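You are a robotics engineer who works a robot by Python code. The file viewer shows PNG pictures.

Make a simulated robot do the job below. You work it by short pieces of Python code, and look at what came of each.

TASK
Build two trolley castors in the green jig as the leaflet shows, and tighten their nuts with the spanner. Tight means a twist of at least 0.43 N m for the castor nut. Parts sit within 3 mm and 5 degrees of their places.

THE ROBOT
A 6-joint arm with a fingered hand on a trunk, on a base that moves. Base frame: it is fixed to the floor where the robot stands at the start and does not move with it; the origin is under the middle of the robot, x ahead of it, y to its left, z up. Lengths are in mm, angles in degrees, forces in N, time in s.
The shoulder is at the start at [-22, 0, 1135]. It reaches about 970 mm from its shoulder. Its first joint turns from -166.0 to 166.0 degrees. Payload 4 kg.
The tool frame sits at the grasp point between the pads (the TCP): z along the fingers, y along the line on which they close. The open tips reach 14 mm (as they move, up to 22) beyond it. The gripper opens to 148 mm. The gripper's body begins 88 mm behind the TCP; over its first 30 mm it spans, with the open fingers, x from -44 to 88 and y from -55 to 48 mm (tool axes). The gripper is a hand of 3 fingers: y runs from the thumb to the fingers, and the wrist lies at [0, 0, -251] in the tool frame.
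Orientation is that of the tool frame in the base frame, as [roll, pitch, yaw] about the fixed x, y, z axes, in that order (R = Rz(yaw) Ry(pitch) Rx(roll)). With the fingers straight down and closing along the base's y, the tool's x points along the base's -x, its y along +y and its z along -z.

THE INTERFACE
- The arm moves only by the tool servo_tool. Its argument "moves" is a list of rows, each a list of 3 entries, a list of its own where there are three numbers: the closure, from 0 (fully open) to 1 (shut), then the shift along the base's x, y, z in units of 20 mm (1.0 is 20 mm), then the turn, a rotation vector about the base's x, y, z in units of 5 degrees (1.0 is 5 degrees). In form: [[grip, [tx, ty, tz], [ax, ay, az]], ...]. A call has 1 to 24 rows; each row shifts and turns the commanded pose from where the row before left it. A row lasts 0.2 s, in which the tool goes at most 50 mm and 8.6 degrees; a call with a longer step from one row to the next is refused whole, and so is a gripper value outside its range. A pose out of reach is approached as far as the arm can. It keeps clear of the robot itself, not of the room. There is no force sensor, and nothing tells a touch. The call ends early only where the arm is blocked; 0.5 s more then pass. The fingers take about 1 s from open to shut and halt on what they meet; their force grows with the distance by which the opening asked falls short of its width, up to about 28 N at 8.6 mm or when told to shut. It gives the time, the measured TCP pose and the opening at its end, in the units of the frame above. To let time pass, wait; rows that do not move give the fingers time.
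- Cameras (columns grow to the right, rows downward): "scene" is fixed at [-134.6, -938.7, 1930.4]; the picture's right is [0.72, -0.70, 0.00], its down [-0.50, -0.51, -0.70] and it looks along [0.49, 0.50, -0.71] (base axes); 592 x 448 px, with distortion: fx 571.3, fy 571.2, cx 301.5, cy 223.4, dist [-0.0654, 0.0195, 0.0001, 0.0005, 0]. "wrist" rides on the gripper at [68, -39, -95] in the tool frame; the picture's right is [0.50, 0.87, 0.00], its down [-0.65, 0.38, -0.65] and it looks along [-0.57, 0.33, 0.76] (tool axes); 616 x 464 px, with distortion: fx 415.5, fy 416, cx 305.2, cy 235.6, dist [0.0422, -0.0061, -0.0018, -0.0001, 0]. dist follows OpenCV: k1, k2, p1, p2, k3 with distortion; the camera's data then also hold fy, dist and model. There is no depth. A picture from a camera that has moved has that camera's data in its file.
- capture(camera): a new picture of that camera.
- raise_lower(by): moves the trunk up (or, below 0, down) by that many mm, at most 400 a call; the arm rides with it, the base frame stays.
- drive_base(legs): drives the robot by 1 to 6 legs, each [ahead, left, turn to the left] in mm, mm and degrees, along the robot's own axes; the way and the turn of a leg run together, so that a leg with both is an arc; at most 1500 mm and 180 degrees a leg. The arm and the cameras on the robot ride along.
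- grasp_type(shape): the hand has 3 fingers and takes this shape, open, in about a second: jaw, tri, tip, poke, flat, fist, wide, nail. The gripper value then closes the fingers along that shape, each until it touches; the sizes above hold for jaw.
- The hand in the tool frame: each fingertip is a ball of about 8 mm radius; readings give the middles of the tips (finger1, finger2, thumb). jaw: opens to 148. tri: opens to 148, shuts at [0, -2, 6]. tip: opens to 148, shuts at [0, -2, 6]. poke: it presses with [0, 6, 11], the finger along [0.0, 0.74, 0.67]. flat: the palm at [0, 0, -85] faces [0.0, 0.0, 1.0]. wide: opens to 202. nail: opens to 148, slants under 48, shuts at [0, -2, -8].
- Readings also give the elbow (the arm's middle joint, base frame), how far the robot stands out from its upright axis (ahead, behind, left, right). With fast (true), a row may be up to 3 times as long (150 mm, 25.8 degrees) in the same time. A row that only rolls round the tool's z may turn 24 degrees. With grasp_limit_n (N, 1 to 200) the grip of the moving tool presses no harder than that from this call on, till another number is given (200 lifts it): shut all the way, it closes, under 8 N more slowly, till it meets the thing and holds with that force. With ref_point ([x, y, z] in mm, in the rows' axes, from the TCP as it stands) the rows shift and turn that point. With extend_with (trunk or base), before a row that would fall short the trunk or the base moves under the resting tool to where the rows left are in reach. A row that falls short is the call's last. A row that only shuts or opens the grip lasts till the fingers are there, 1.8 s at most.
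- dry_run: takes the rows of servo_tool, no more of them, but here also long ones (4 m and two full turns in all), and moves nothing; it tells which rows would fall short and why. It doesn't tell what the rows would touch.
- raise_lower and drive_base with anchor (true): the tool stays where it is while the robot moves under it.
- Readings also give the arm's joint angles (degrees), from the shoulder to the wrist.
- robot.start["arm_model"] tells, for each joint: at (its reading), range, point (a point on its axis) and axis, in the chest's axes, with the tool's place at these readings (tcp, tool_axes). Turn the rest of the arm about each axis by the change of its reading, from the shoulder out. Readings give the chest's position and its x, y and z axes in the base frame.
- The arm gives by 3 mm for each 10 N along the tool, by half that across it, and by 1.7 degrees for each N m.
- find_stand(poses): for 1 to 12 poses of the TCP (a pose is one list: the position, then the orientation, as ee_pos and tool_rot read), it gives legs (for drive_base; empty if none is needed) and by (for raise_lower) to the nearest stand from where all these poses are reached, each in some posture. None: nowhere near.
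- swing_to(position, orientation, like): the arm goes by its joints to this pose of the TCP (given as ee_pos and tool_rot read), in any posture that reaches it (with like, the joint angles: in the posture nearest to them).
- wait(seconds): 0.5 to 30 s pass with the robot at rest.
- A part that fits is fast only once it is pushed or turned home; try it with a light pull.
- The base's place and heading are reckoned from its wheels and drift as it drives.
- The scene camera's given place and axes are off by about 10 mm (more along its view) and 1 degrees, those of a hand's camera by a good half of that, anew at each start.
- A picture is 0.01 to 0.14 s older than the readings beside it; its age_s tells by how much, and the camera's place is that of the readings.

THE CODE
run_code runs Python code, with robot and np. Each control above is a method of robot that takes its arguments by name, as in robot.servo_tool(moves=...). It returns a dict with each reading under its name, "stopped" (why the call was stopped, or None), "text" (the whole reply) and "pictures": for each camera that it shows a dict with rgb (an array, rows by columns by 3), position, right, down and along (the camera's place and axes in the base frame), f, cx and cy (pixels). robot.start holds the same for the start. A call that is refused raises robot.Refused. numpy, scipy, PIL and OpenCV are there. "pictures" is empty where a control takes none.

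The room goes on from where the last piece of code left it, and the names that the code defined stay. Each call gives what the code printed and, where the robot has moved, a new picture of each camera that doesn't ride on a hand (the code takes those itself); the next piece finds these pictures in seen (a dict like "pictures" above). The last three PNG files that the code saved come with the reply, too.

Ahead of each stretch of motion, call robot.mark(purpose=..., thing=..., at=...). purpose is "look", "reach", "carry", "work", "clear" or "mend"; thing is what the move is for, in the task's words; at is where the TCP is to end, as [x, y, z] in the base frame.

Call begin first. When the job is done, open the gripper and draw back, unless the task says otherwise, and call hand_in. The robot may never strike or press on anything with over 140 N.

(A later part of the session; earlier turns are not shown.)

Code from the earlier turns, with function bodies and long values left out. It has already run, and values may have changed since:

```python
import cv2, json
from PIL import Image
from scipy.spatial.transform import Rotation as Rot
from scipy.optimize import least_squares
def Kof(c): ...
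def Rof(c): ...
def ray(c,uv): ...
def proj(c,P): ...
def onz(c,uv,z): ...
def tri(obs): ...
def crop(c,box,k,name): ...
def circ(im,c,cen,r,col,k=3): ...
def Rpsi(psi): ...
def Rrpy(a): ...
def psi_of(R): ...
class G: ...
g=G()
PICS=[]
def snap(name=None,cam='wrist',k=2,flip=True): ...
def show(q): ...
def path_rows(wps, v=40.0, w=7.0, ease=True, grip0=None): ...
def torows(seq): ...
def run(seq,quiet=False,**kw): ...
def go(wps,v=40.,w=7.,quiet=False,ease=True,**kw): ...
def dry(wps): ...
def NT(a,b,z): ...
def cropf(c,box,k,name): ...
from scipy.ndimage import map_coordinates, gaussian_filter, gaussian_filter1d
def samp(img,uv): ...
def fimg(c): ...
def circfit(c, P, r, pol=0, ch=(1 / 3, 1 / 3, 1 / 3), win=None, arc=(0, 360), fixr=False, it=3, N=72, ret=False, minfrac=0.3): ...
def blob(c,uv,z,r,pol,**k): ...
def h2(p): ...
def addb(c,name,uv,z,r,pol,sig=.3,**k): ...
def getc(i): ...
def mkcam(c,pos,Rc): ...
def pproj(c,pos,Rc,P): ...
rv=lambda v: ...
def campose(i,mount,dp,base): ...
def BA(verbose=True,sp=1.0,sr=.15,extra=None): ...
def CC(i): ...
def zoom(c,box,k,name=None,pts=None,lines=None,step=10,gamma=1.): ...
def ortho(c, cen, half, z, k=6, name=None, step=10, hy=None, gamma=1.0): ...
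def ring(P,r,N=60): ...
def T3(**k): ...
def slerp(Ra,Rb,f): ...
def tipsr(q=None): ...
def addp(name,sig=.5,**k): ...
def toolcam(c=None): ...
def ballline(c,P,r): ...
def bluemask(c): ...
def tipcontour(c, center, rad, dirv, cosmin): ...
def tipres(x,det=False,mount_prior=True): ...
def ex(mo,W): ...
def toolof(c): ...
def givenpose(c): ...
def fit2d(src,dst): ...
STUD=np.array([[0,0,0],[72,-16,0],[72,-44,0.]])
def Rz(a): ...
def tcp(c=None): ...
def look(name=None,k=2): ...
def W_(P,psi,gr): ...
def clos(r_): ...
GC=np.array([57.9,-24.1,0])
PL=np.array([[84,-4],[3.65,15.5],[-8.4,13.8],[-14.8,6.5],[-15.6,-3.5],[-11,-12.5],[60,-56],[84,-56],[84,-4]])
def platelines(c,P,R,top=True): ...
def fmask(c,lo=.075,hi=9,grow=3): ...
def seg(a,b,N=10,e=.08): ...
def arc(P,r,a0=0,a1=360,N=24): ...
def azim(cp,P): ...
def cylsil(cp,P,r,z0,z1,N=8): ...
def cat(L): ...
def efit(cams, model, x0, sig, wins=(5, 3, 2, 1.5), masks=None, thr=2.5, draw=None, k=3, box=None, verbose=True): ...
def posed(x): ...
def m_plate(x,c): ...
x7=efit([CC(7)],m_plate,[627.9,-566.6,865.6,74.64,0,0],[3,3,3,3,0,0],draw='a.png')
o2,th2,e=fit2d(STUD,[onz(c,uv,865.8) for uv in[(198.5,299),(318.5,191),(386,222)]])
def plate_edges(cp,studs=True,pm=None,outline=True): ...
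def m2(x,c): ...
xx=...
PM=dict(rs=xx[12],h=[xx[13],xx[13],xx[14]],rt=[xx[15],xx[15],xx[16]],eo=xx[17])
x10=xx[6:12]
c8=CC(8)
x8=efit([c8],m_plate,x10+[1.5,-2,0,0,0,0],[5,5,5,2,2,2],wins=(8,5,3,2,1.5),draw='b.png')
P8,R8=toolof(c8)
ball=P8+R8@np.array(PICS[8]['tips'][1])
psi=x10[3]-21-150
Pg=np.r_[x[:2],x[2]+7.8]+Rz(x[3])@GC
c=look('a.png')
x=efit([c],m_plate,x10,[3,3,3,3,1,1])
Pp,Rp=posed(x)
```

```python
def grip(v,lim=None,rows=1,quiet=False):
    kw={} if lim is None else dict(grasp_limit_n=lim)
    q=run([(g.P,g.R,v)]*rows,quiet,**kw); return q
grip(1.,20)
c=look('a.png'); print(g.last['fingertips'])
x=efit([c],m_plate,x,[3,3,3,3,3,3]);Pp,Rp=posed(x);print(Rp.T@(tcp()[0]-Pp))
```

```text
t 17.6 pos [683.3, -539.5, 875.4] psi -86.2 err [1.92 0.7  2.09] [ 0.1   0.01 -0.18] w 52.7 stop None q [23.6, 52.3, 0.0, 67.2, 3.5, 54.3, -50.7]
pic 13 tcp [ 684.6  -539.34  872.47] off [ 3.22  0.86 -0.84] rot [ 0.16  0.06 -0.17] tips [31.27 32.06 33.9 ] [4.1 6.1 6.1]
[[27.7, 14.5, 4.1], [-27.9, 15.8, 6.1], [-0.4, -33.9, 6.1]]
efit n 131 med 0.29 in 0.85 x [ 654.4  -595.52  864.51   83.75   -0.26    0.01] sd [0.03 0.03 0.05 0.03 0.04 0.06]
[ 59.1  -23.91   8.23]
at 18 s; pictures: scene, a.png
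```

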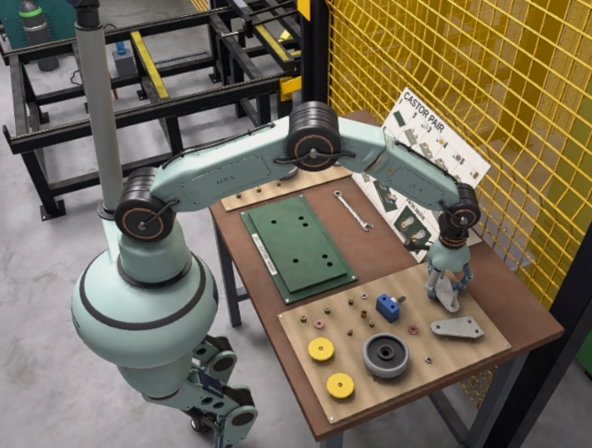

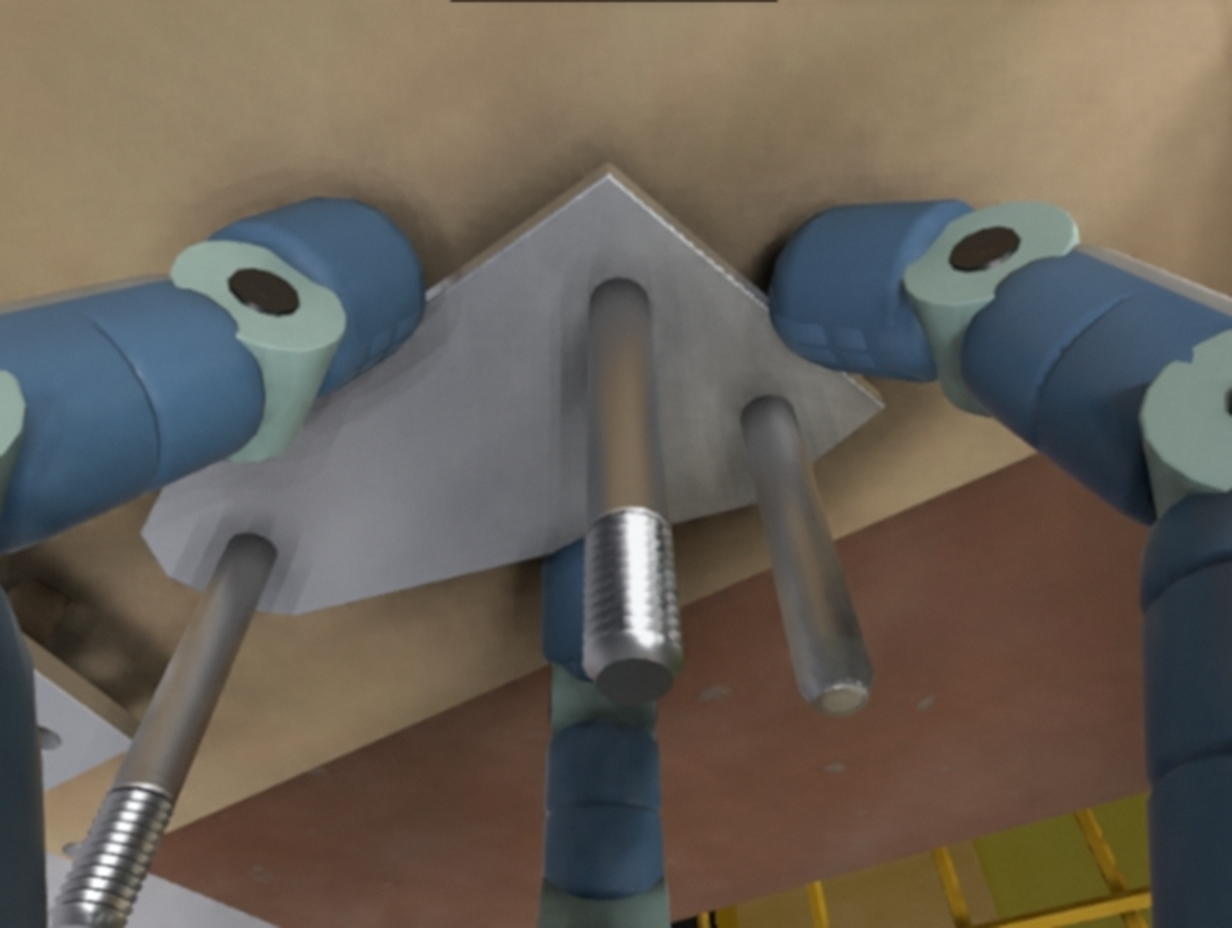

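```python
def m_held(fn):
    return fn
TCM=lambda c: (lambda tc:mkcam(dict(getc(c['id']),fi=fimg(getc(c['id']))),tc['position'],Rof(tc)))(toolcam())
F=np.diag([-1.,1,-1])
def HC(c):
    # camera in the 'hand frame': origin TCP, axes = base axes at psi 0
    tc=toolcam();cc=getc(c['id']);fimg(cc);return mkcam(cc,F@tc['position'],Rof(tc)@F)
def tohand(x,c):
    P,R=toolof(c);Rh=R@F;Po,Ro=posed(x);Pn=Rh.T@(Po-P);Rn=Rh.T@Ro;a=np.degrees(np.arctan2(Rn[1,0],Rn[0,0]))
    tl=np.degrees(Rot.from_matrix(Rn@Rz(a).T).as_rotvec());return np.r_[Pn,a,tl[:2]]
xh=tohand(x,c);print(xh)
robot.mark(purpose='carry',thing='right fork plate to the jig',at=[543,-284,885])
go([(g.P+[0,0,62],g.R,1.)],v=16)
c=look('a.png');xh=efit([HC(c)],m_plate,xh,[3,3,3,3,3,3],wins=(8,5,3,2,1.5))
```

```text
[ 54.08 -33.86  -7.84 169.94   0.02  -0.43]
t 19.1 pos [681.8, -540.2, 935.5] psi -86.2 err [ 0.42 -0.    0.19] [ 0.1   0.01 -0.18] w 13.1 stop None q [24.0, 46.9, 0.0, 66.8, 3.4, 60.0, -50.7]
pic 14 tcp [ 682.87 -539.85  936.24] off [1.49 0.35 0.92] rot [ 0.23 -0.   -0.2 ] tips [ 7.24  5.05 13.1 ] [1.2 0.2 4.2]
efit n 27 med 0.30 in 0.59 x [ 52.99 -32.92 -11.44 170.31   4.19   1.37] sd [0.09 0.08 0.14 0.08 0.1  0.09]
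at 19 s; pictures: scene, a.png
```

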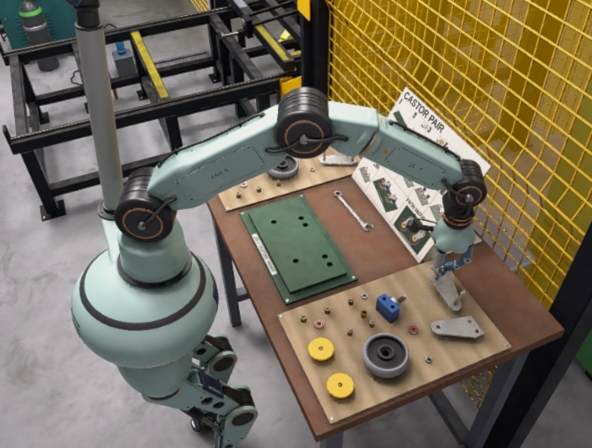

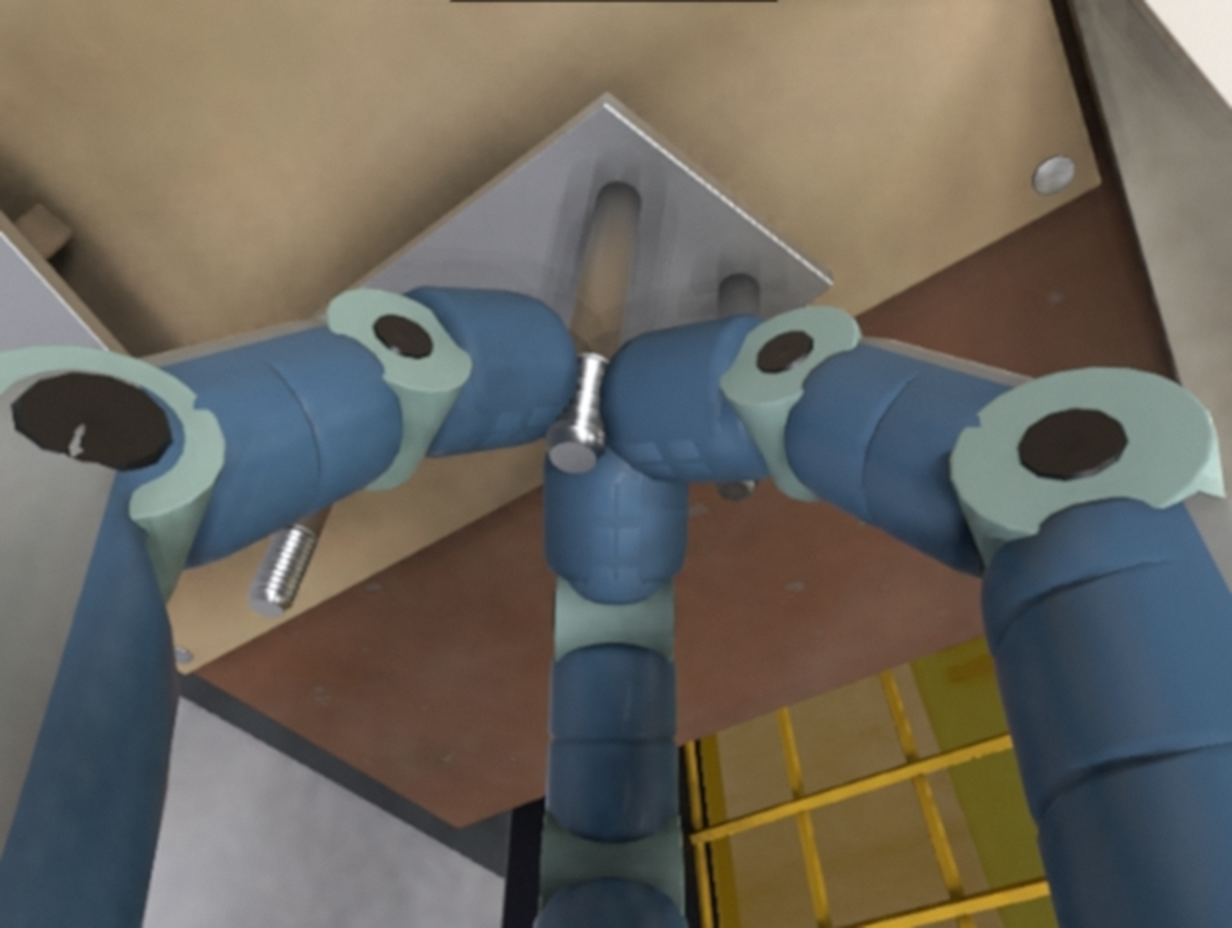

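```python
def pfit(c,obj,uv,x0,sig=(50,50,50,50,50,50)):
    obj=np.array(obj,float);uv=np.array(uv,float);x0=np.array(x0,float);sig=np.array(sig,float)
    def f(x):
        P,R=posed(x);return np.r_[(proj(c,P+obj@R.T)-uv).ravel(),(x-x0)/np.maximum(sig,1e-3)]
    o=least_squares(f,x0);print('pfit',o.x,'res',abs(o.fun[:2*len(uv)]).max());return o.x
x=pfit(c,[[84,-4,0],[84,-56,0],[72,-16,0],[72,-44,0],[72,-16,57.4],[0,0,57.4]],[(303,51),(416,140),(309,99),(369.5,143),(286,227),(134,302)],[654,-595,880,84,0,0])
x=efit([c],m_plate,x,[3,3,3,3,3,3],draw='a.png')
Pp,Rp=posed(x)
for sd in STUD: print('head bottom',Pp+Rp@(sd+[0,0,-11.5]),'top',Pp+Rp@(sd+[0,0,57]))
print('tcp in plate',Rp.T@(tcp()[0]-Pp),g.last['fingertips'])
```

```text
pfit [ 659.84 -598.24  869.8    87.05   12.52    0.05] res 1.1638377851434143
efit n 99 med 0.27 in 0.86 x [ 659.71 -598.19  870.95   87.     12.32   -0.18] sd [0.07 0.05 0.09 0.06 0.06 0.06]
head bottom [ 659.75 -595.73  859.72] top [ 659.53 -610.35  926.64]
head bottom [ 679.47 -526.31  874.94] top [ 679.26 -540.93  941.86]
head bottom [ 707.43 -527.75  874.72] top [ 707.22 -542.37  941.64]
tcp in plate [ 72.05 -19.6   51.26] [[5.9, 4.2, 1.2], [-2.8, 4.2, 0.2], [0.2, -13.1, 4.2]]
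at 19 s; pictures: a.png
```

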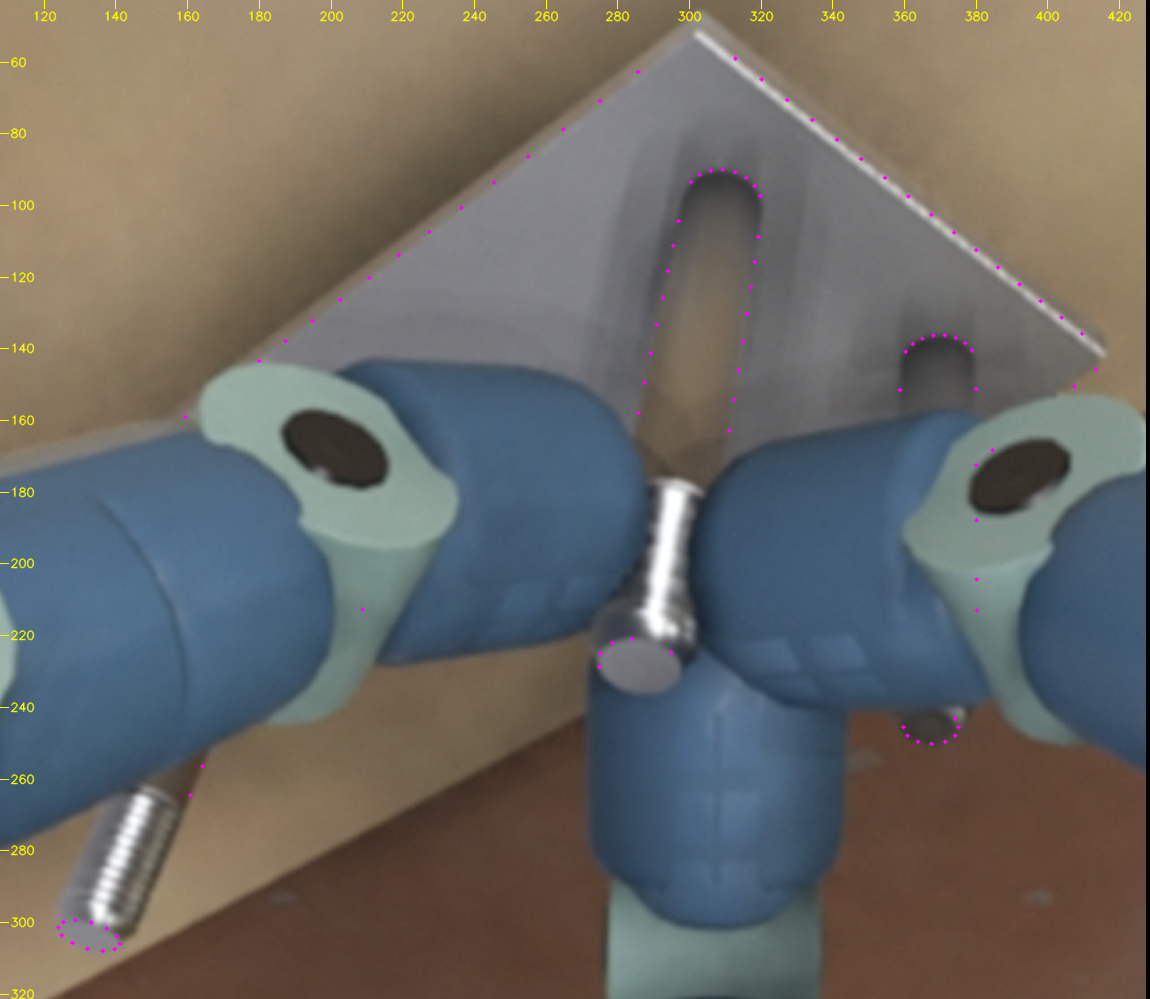

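```python
xh=tohand(x,c);print(xh)
go([(g.P+[-8,10,50],g.R,1.)],v=14)
c=look('b.png');xh=efit([HC(c)],m_plate,xh,[3,3,3,3,3,3],wins=(12,8,5,3,2,1.5),draw='a.png')
```

```text
[ 56.95 -26.97 -65.05 173.17   0.98  12.05]
t 20.5 pos [675.4, -530.1, 986.7] psi -86.2 err [2.02 0.1  1.39] [ 0.1   0.01 -0.18] w 14.1 stop None q [24.0, 41.4, 0.0, 68.8, 3.3, 63.5, -50.4]
pic 15 tcp [ 677.63 -531.42  985.8 ] off [ 4.25 -1.22  0.49] rot [ 0.11 -0.03 -0.28] tips [ 7.94  5.48 13.1 ] [1.8 0.8 4.2]
efit n 93 med 0.28 in 0.88 x [ 57.08 -23.92 -68.01 175.4    1.03  12.36] sd [0.06 0.08 0.09 0.06 0.09 0.08]
at 21 s; pictures: scene, b.png, a.png
```

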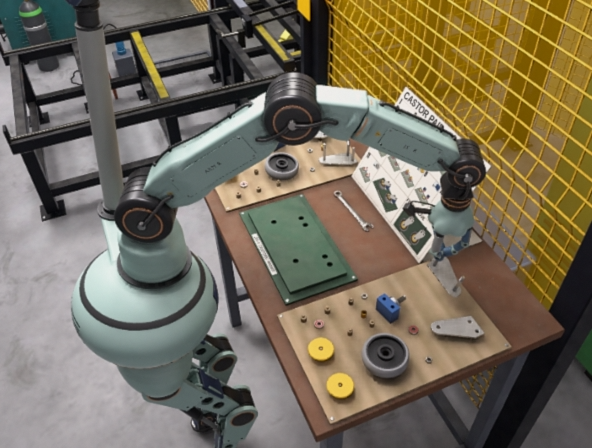

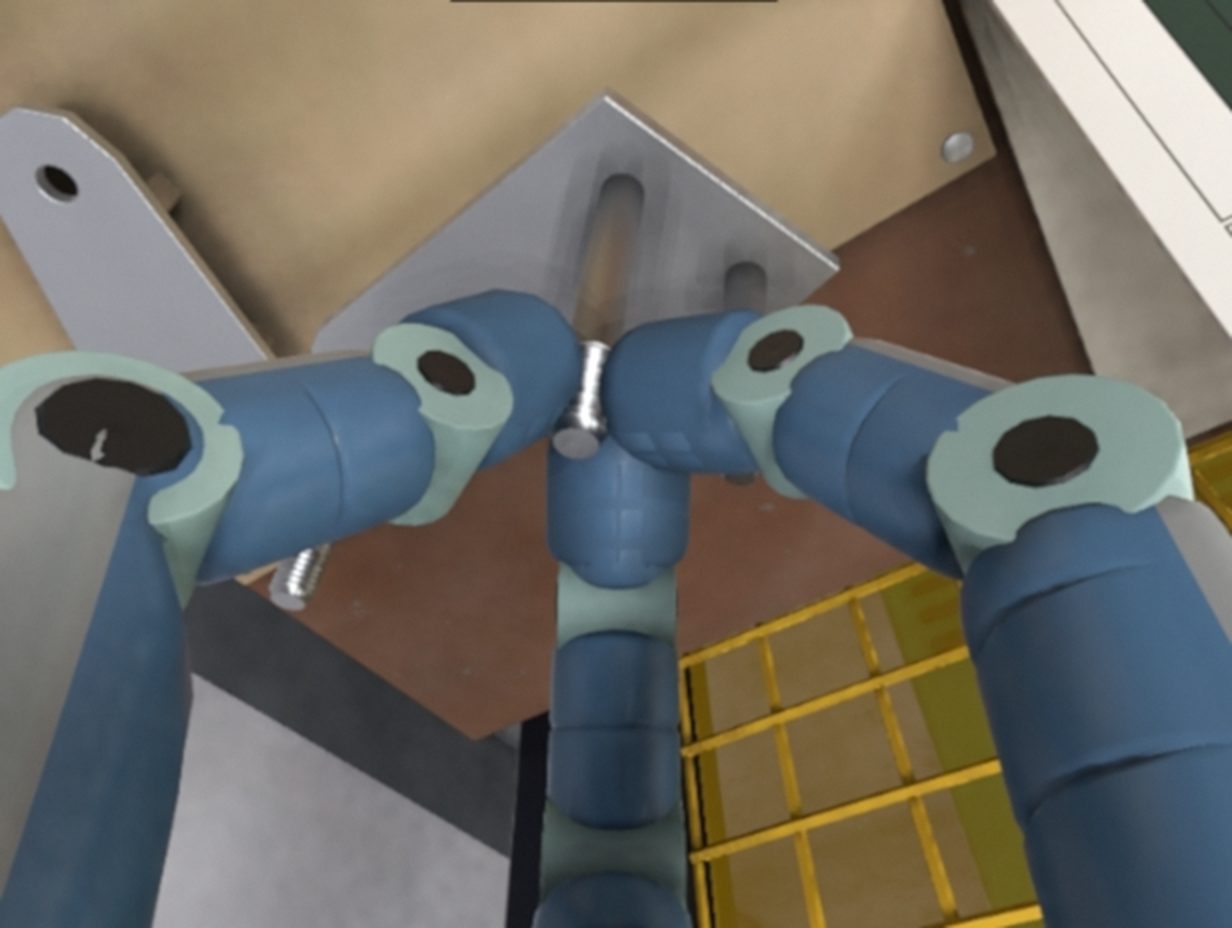

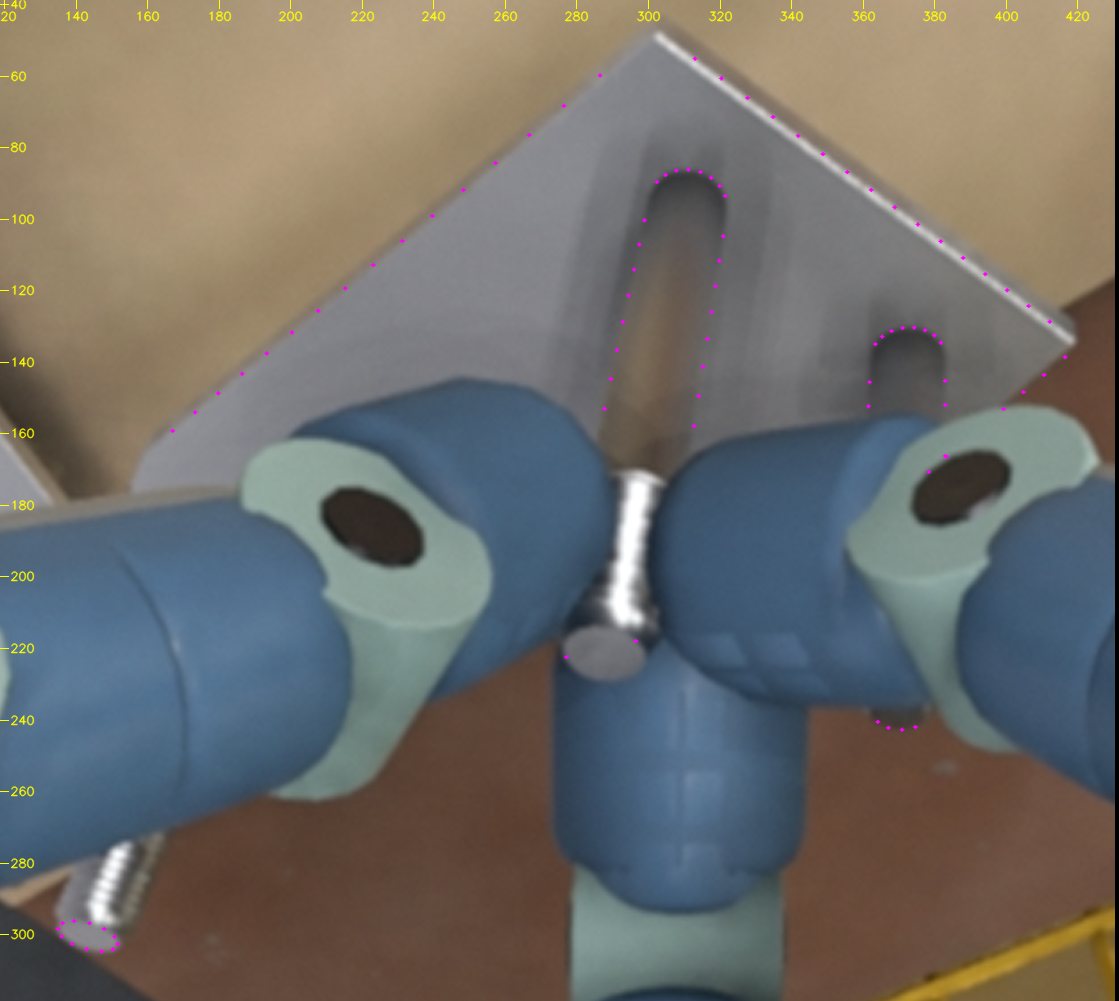

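```python
q=robot.wait(seconds=.5);g.last=q;show(q);print(q['fingertips'])
c=look();xh=efit([HC(c)],m_plate,xh,[3,3,3,3,3,3],wins=(8,5,3,2,1.5),draw='a.png')
```

```text
t 21.0 pos [675.5, -530.1, 987.0] psi -86.2 err [2.12 0.1  1.69] [ 0.2   0.01 -0.18] w 14.1 stop None q [24.0, 41.4, 0.0, 68.7, 3.3, 63.6, -50.4]
[[6.4, 4.7, 1.8], [-3.4, 4.3, 0.8], [0.2, -13.1, 4.2]]
pic 16 tcp [ 677.72 -531.38  985.98] off [ 4.34 -1.19  0.66] rot [ 0.12 -0.02 -0.27] tips [ 7.94  5.48 13.1 ] [1.8 0.8 4.2]
efit n 93 med 0.28 in 0.85 x [ 57.02 -23.91 -68.08 175.45   1.01  12.44] sd [0.06 0.08 0.09 0.06 0.09 0.08]
at 21 s; pictures: scene, a.png
```

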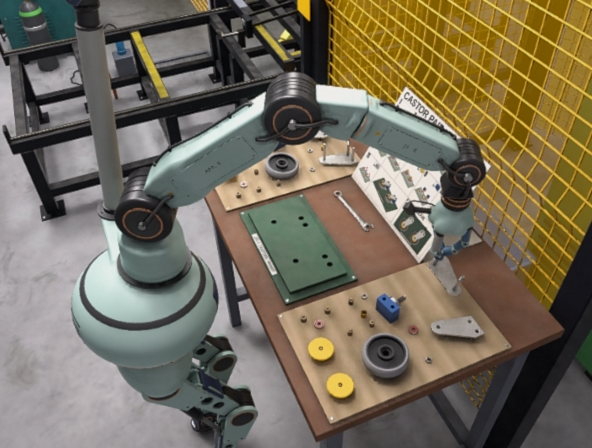

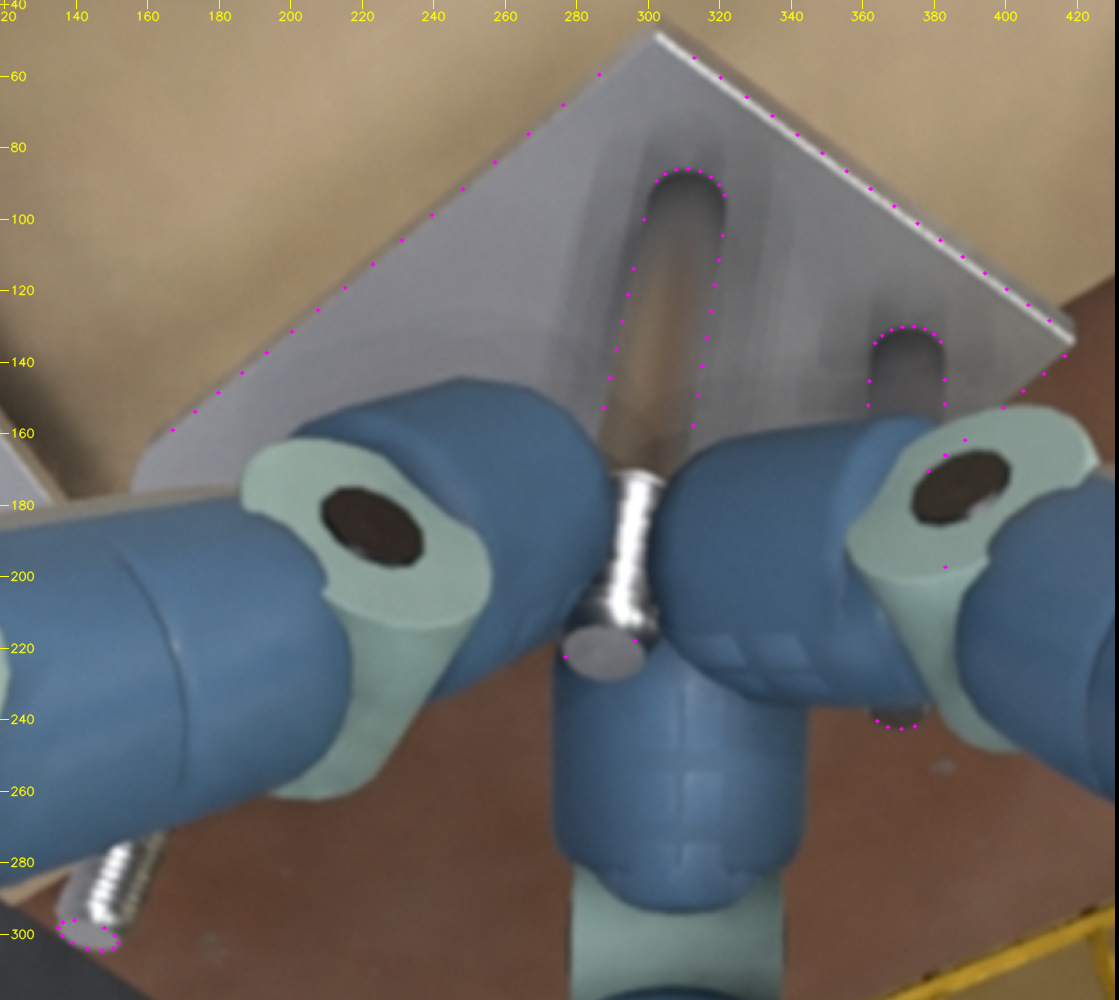

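```python
JO=np.r_[g.W['RA'][:2],868.2]; JTH=np.degrees(np.arctan2(*(g.W['LA']-g.W['RA'])[1::-1]))-90; JR=Rz(JTH); print(JO,JTH)
toJ=lambda P:(np.array(P)-JO)@JR
frJ=lambda p:JO+np.array(p,float)@JR.T
n=JR[:,0].copy();t=JR[:,1].copy()
for k in('jFR','jBR','jFL','jBL','RL','RR','LA','LL','LR','rFL','rBL','rBR'):print(k,toJ(g.W[k]))
def orthoJ(c,u0,u1,v0,v1,z,k=4,name=None,step=20,gamma=1.,lines=None):
    us=u1-(np.arange(int((u1-u0)*k))+.5)/k;vs=v1-(np.arange(int((v1-v0)*k))+.5)/k
    U,V=np.meshgrid(us,vs,indexing='ij');P=frJ(np.c_[U.ravel(),V.ravel(),np.full(U.size,z)])
    uv=pproj(c,np.array(c['position']),Rof(c),P).reshape(*U.shape,2).astype(np.float32)
    im=cv2.remap(c['rgb'],uv[...,0],uv[...,1],cv2.INTER_CUBIC)
    if gamma!=1: im=(255*(im/255.)**gamma).astype(np.uint8)
    for x_ in range(int(np.ceil(u0/step))*step,int(u1)+1,step):
        Y=int((u1-x_)*k);cv2.line(im,(0,Y),(8,Y),(255,255,0),1);cv2.putText(im,str(x_),(10,Y+4),0,.4,(255,255,0),1,cv2.LINE_AA)
    for y_ in range(int(np.ceil(v0/step))*step,int(v1)+1,step):
        X=int((v1-y_)*k);cv2.line(im,(X,0),(X,8),(255,255,0),1);cv2.putText(im,str(y_),(X-12,20),0,.4,(255,255,0),1,cv2.LINE_AA)
    for L in lines or []:
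        L=np.array(L);cv2.polylines(im,[(np.c_[(v1-L[:,1])*k-.5,(u1-L[:,0])*k-.5]*16).round().astype(np.int32)],False,(255,0,255),1,cv2.LINE_AA,4)
    if name: Image.fromarray(im).save(name)
    return im
orthoJ(CC(1),-90,140,-130,260,0,4,'a.png',gamma=.7)
orthoJ(CC('S'),-90,140,-130,260,0,4,'b.png',gamma=.7)
orthoJ(CC(4),30,260,-130,260,0,4,'c.png',gamma=.7)
```

```text
[ 496.71 -239.87  868.2 ] -21.52522292109832
jFR [-62.05 -96.71 -11.46]
jBR [112.11 -96.67 -11.46]
jFL [-61.64 227.67 -11.46]
jBL [112.45 226.88 -11.46]
RL [ 72.03 -16.06   0.04]
RR [ 72.02 -44.02   0.04]
LA [ -0.   149.99   0.04]
LL [ 71.98 133.78   0.04]
LR [ 71.97 105.86   0.04]
rFL [ -91.75 -131.56  -12.89]
rBL [ 333.09 -132.74  -12.89]
rBR [ 332.53 -407.52  -12.89]
at 21 s; pictures: a.png, b.png, c.png
```

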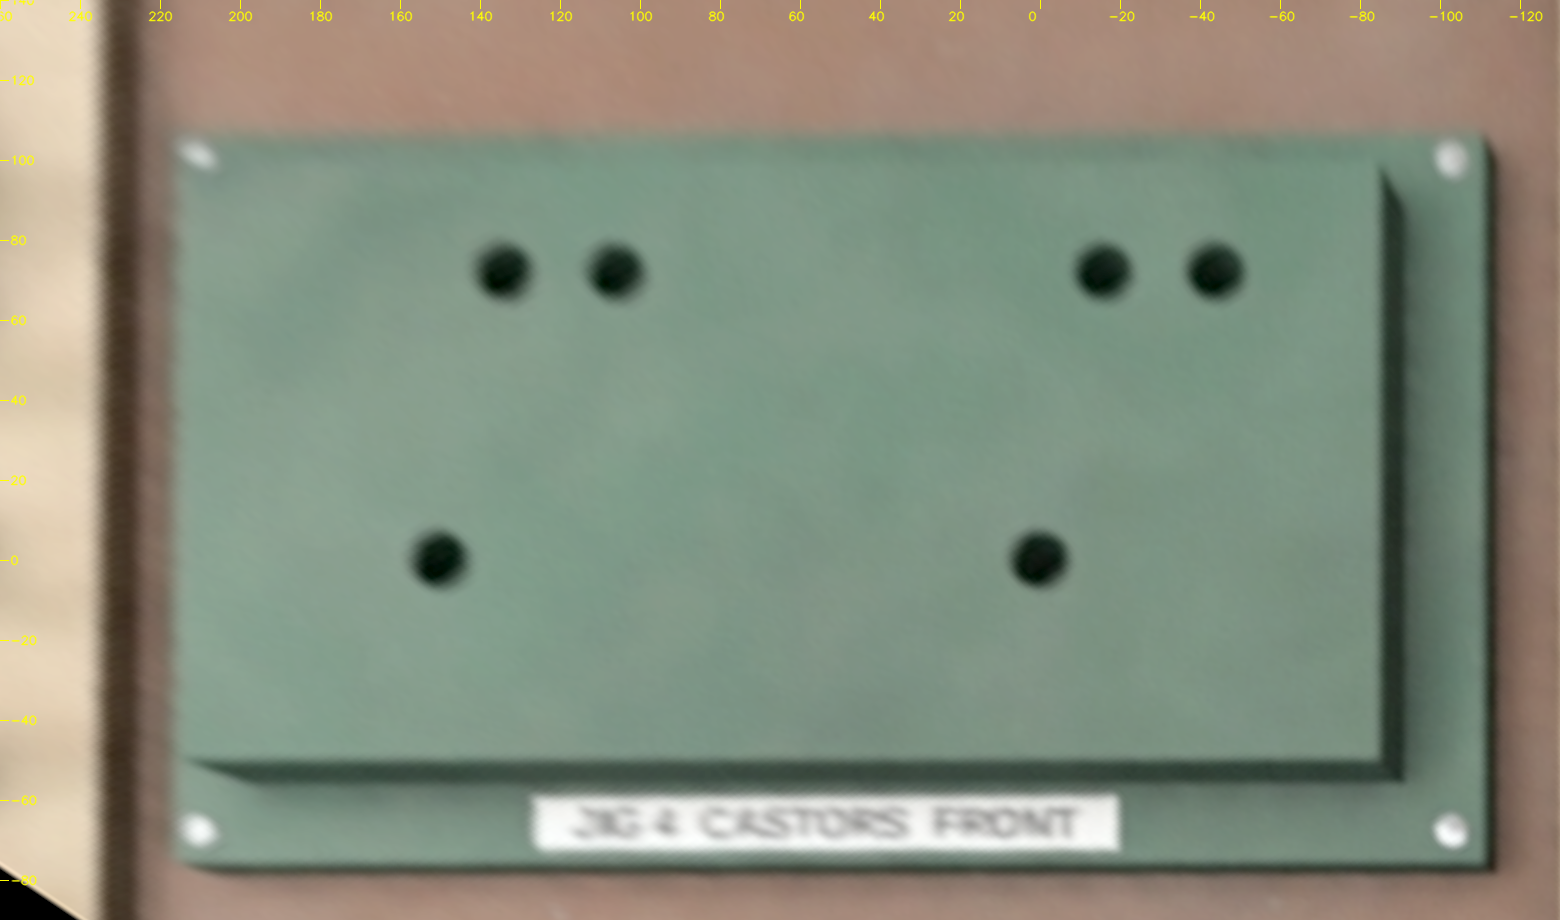

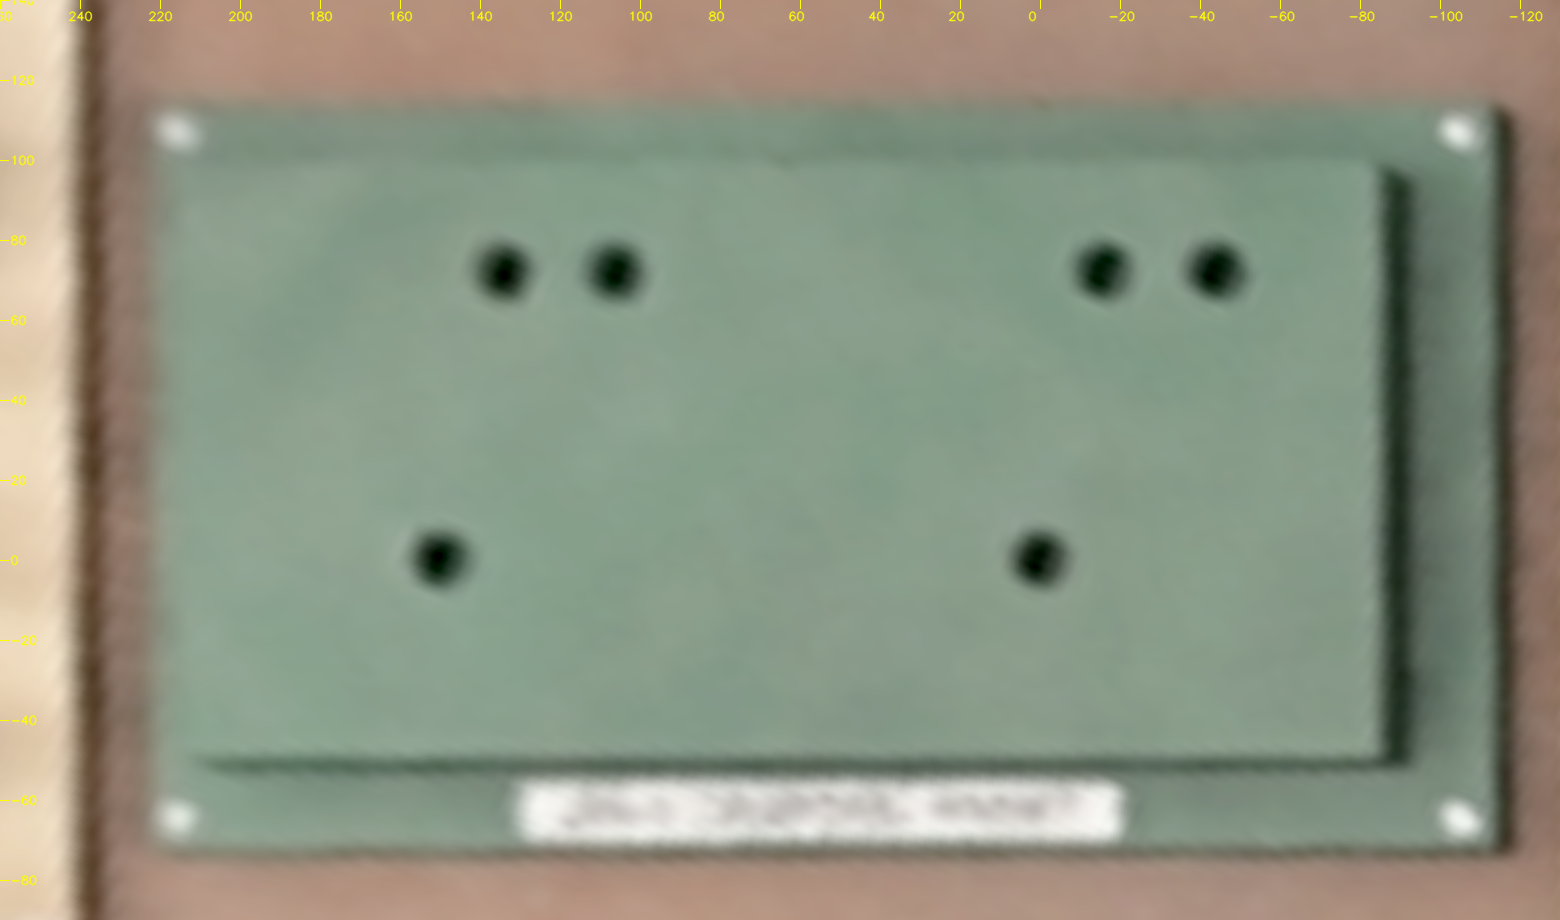

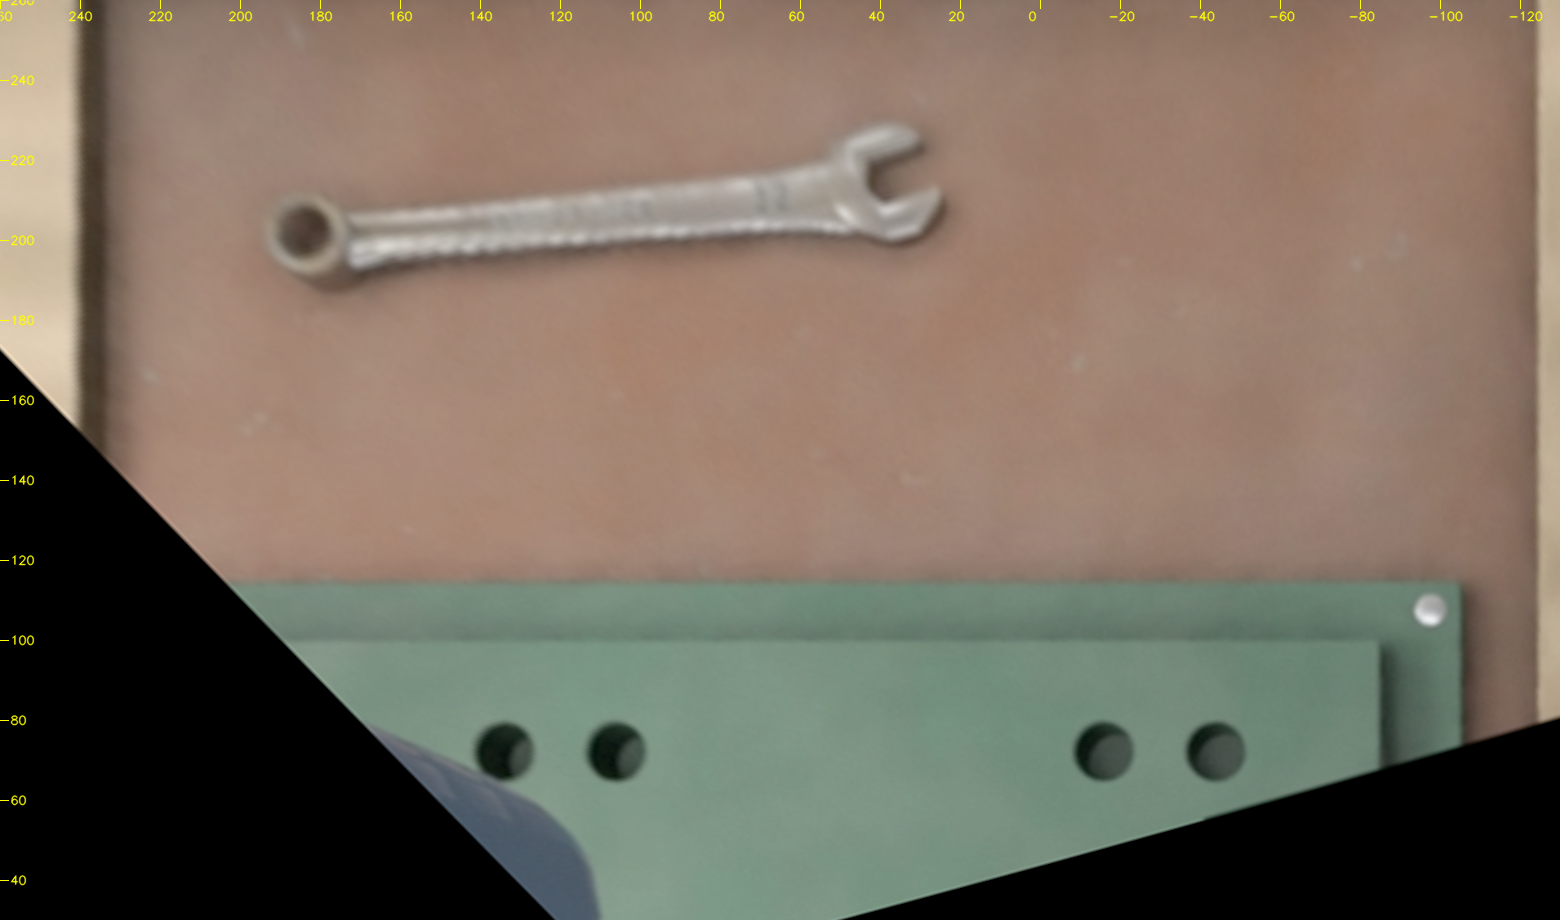

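```python
HOL=np.array([[0,0,0],[72,-16,0],[72,-44,0],[0,150,0],[72,134,0],[72,106,0.]])
def rect(u0,u1,v0,v1,z,ds=8):
    C=[[u0,v0,z],[u1,v0,z],[u1,v1,z],[u0,v1,z]]
    return [seg(C[i],C[(i+1)%4],int(np.linalg.norm(np.subtract(C[i],C[(i+1)%4]))/ds),.02) for i in range(4)]
def jig_edges(holes=range(6)):
    Lz=rect(-50,100,-85,215,0)+rect(-70,120,-105,235,-12)
    for i in holes: Lz.append(arc(HOL[i],7.45,N=20))
    for u_ in(-62,112):
        for v_ in(-97,227): Lz.append(arc([u_,v_,-11.7],4,N=12))
    return cat(Lz)
g.scene=lambda cp:jig_edges()
def camfit(c,edges=None,sp=1.2,sr=.3,wins=(7,4,2.5,1.5),mask=None,draw=None,store=True,verbose=True):
    i=c['id'];c0=getc(i);fimg(c0);edges=edges or g.scene
    def m(x,_):
        cc=mkcam(c0,*campose(i,g.mount,x,g.base));p,T=edges(toJ(cc['position']));return cc,frJ(p),T@JR.T
    mk=fmask(c0) if mask is None else fmask(c0)|mask
    x=efit([c0],m,np.zeros(6),[sp]*3+[sr]*3,wins=wins,masks=[mk],draw=draw,verbose=verbose)
    if store:
        g.dp[i]=x
        if i==len(PICS)-1: g.off=tcp()[0]-g.P
    return CC(i)
def hullmask(c,groups,grow=3):
    m=np.zeros(c['rgb'].shape[:2],np.uint8)
    for P in groups:
        P=np.array(P);P=P[((P-c['position'])@Rof(c)[2])>5]
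        if len(P)<3: continue
        uv=proj(c,P).clip(-2000,2000);cv2.fillConvexPoly(m,cv2.convexHull(uv.round().astype(np.int32)),1)
    return cv2.dilate(m,np.ones((2*grow+1,2*grow+1),np.uint8))>0
def cylpts(P,r,z0,z1): return np.vstack([ring(np.array(P)+[0,0,z0],r,24),ring(np.array(P)+[0,0,z1],r,24)])
def plate_groups(x):
    P,R=posed(x);Gp=[np.vstack([np.c_[PL,0*PL[:,0]],np.c_[PL,0*PL[:,0]-3.5]])]
    for sd,h in zip(STUD,PM['h']): Gp+=[cylpts(sd,4,0,h),cylpts(sd,6.5,-12,-3)]
    return [P+p@R.T for p in Gp]
def toworld(xh,P,R):
    Rh=R@F;Po,Ro=posed(xh);Pn=P+Rh@Po;Rn=Rh@Ro;a=np.degrees(np.arctan2(Rn[1,0],Rn[0,0]))
    tl=np.degrees(Rot.from_matrix(Rn@Rz(a).T).as_rotvec());return np.r_[Pn,a,tl[:2]]
psi=JTH-xh[3];Ph,Rh=posed(xh);headA=Ph+Rh@[0,0,-11.5]
Pt=frJ([0,0,18])-Rz(psi)@headA;print(Pt,psi)
g.off=np.array([3.,0,0])
mid=g.P+.75*(Pt-g.off-g.P);mid[2]=g.P[2]
go([(mid,slerp(g.R,Rpsi(psi),.8),1.),W_(Pt,psi,1.)],v=25,w=6.5)
c=look('b.png');xh=efit([HC(c)],m_plate,xh,[3,3,3,3,3,3],wins=(12,8,5,3,2,1.5))
c=camfit(c,mask=hullmask(HC(c),plate_groups(xh)),draw='a.png')
```

```text
[ 541.96 -278.48  965.5 ] -196.9793040281001
t 25.3 pos [539.5, -276.8, 967.3] psi 163.2 err [0.54 1.68 1.8 ] [-0.16  0.15  0.18] w 13.8 stop None q [10.1, 9.3, 0.0, 130.1, 1.9, 33.8, 73.9]
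pic 17 tcp [ 541.11 -275.53  967.07] off [2.15 2.95 1.56] rot [-0.13  0.02  0.11] tips [ 7.94  4.46 12.8 ] [1.8 2.  4.5]
efit n 90 med 0.14 in 0.87 x [ 56.01 -25.47 -69.34 174.5    1.07  13.28] sd [0.05 0.06 0.15 0.05 0.09 0.09]
efit n 74 med 0.18 in 0.85 x [ 2.25  0.45  0.56 -0.14  0.01  0.1 ] sd [0.27 0.3  0.31 0.07 0.1  0.06]
at 25 s; pictures: scene, b.png, a.png
```

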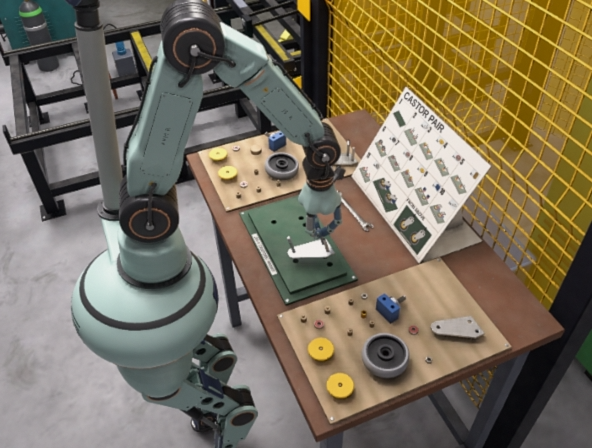

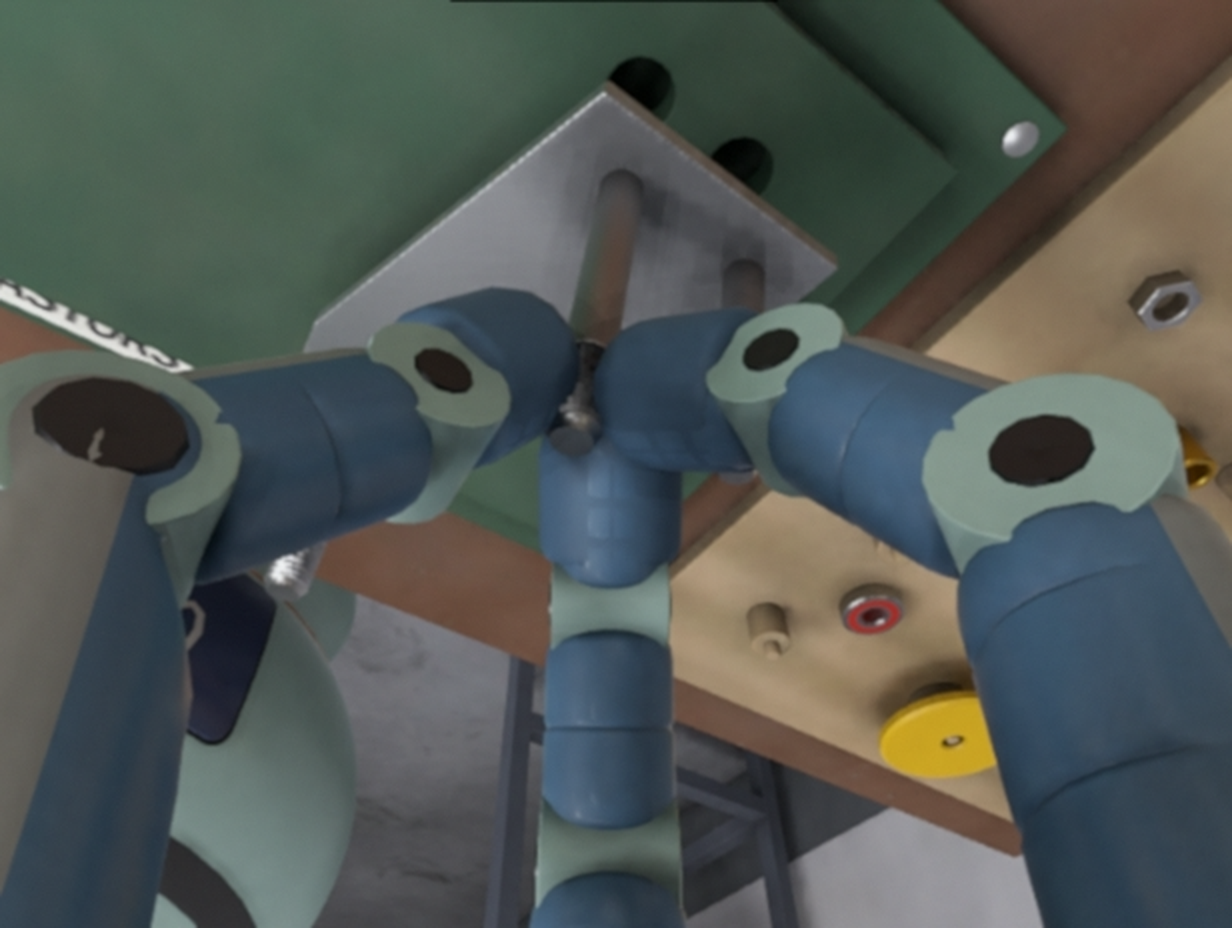

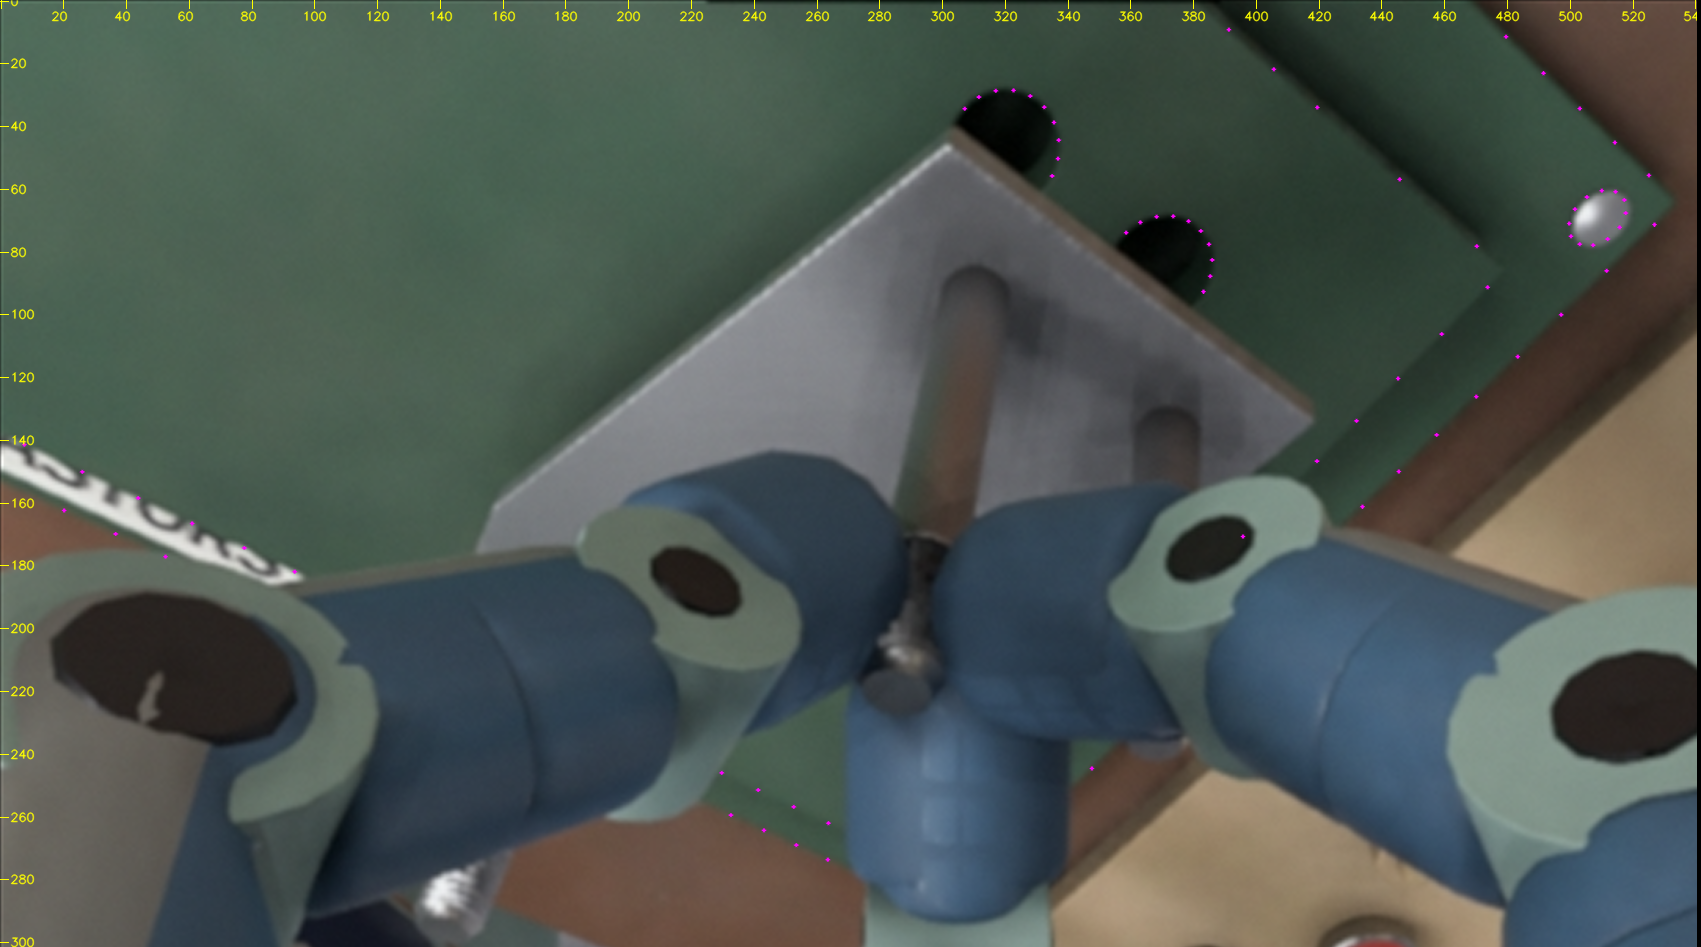

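```python
def inJ(x):
    P,R=posed(x);Rn=JR.T@R;a=np.degrees(np.arctan2(Rn[1,0],Rn[0,0]));return np.r_[toJ(P),a,np.degrees(Rot.from_matrix(Rn@Rz(a).T).as_rotvec())[:2]]
xw=toworld(xh,*tcp());print('plate in jig',inJ(xw),'off',g.off)
psi=JTH-xh[3];Ph,Rh=posed(xh)
Pt=frJ([0,0,9])-Rz(psi)@(Ph+Rh@[0,0,-9]);print(Pt,psi)
go([W_(Pt,psi,1.)],v=6)
def remeasure(model,groups,xh,draw=None,wins=(8,5,3,2,1.5),name=None,**k):
    c=look(name);xh=efit([HC(c)],model,xh,[3,3,3,3,3,3],wins=wins,**k)
    c=camfit(c,mask=hullmask(HC(c),groups(xh)),draw=draw);xw=toworld(xh,*tcp());print('in jig',inJ(xw),'off',g.off);return c,xh,xw
c,xh,xw=remeasure(m_plate,plate_groups,xh,name='b.png')
P,R=posed(xw);print('head A',toJ(P+R@[0,0,-9]))
```

```text
plate in jig [ -1.41   4.48  29.98  -0.71  -0.22 -13.39] off [4.4  3.07 2.18]
[ 541.57 -279.08  955.29] -196.02493031015365
t 26.3 pos [539.8, -280.2, 953.2] psi 163.7 err [2.63 1.95 0.09] [-0.07  0.12 -0.27] w 13.8 stop None q [10.7, 11.4, 0.0, 130.1, 2.2, 31.7, 72.5]
pic 18 tcp [ 541.31 -280.47  953.19] off [4.14 1.68 0.08] rot [-0.02  0.14 -0.22] tips [ 7.94  5.05 12.8 ] [1.8 1.5 4.5]
efit n 96 med 0.15 in 0.94 x [ 55.82 -25.76 -69.28 174.35   0.92  13.46] sd [0.05 0.07 0.12 0.05 0.09 0.1 ]
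efit n 70 med 0.18 in 0.77 x [ 2.37  1.21  1.09 -0.19  0.02  0.06] sd [0.2  0.33 0.28 0.08 0.08 0.06]
in jig [  0.19   0.4   16.87  -0.32   0.09 -13.41] off [6.48 2.53 1.25]
head A [2.27 0.41 8.12]
at 26 s; pictures: scene, b.png
```

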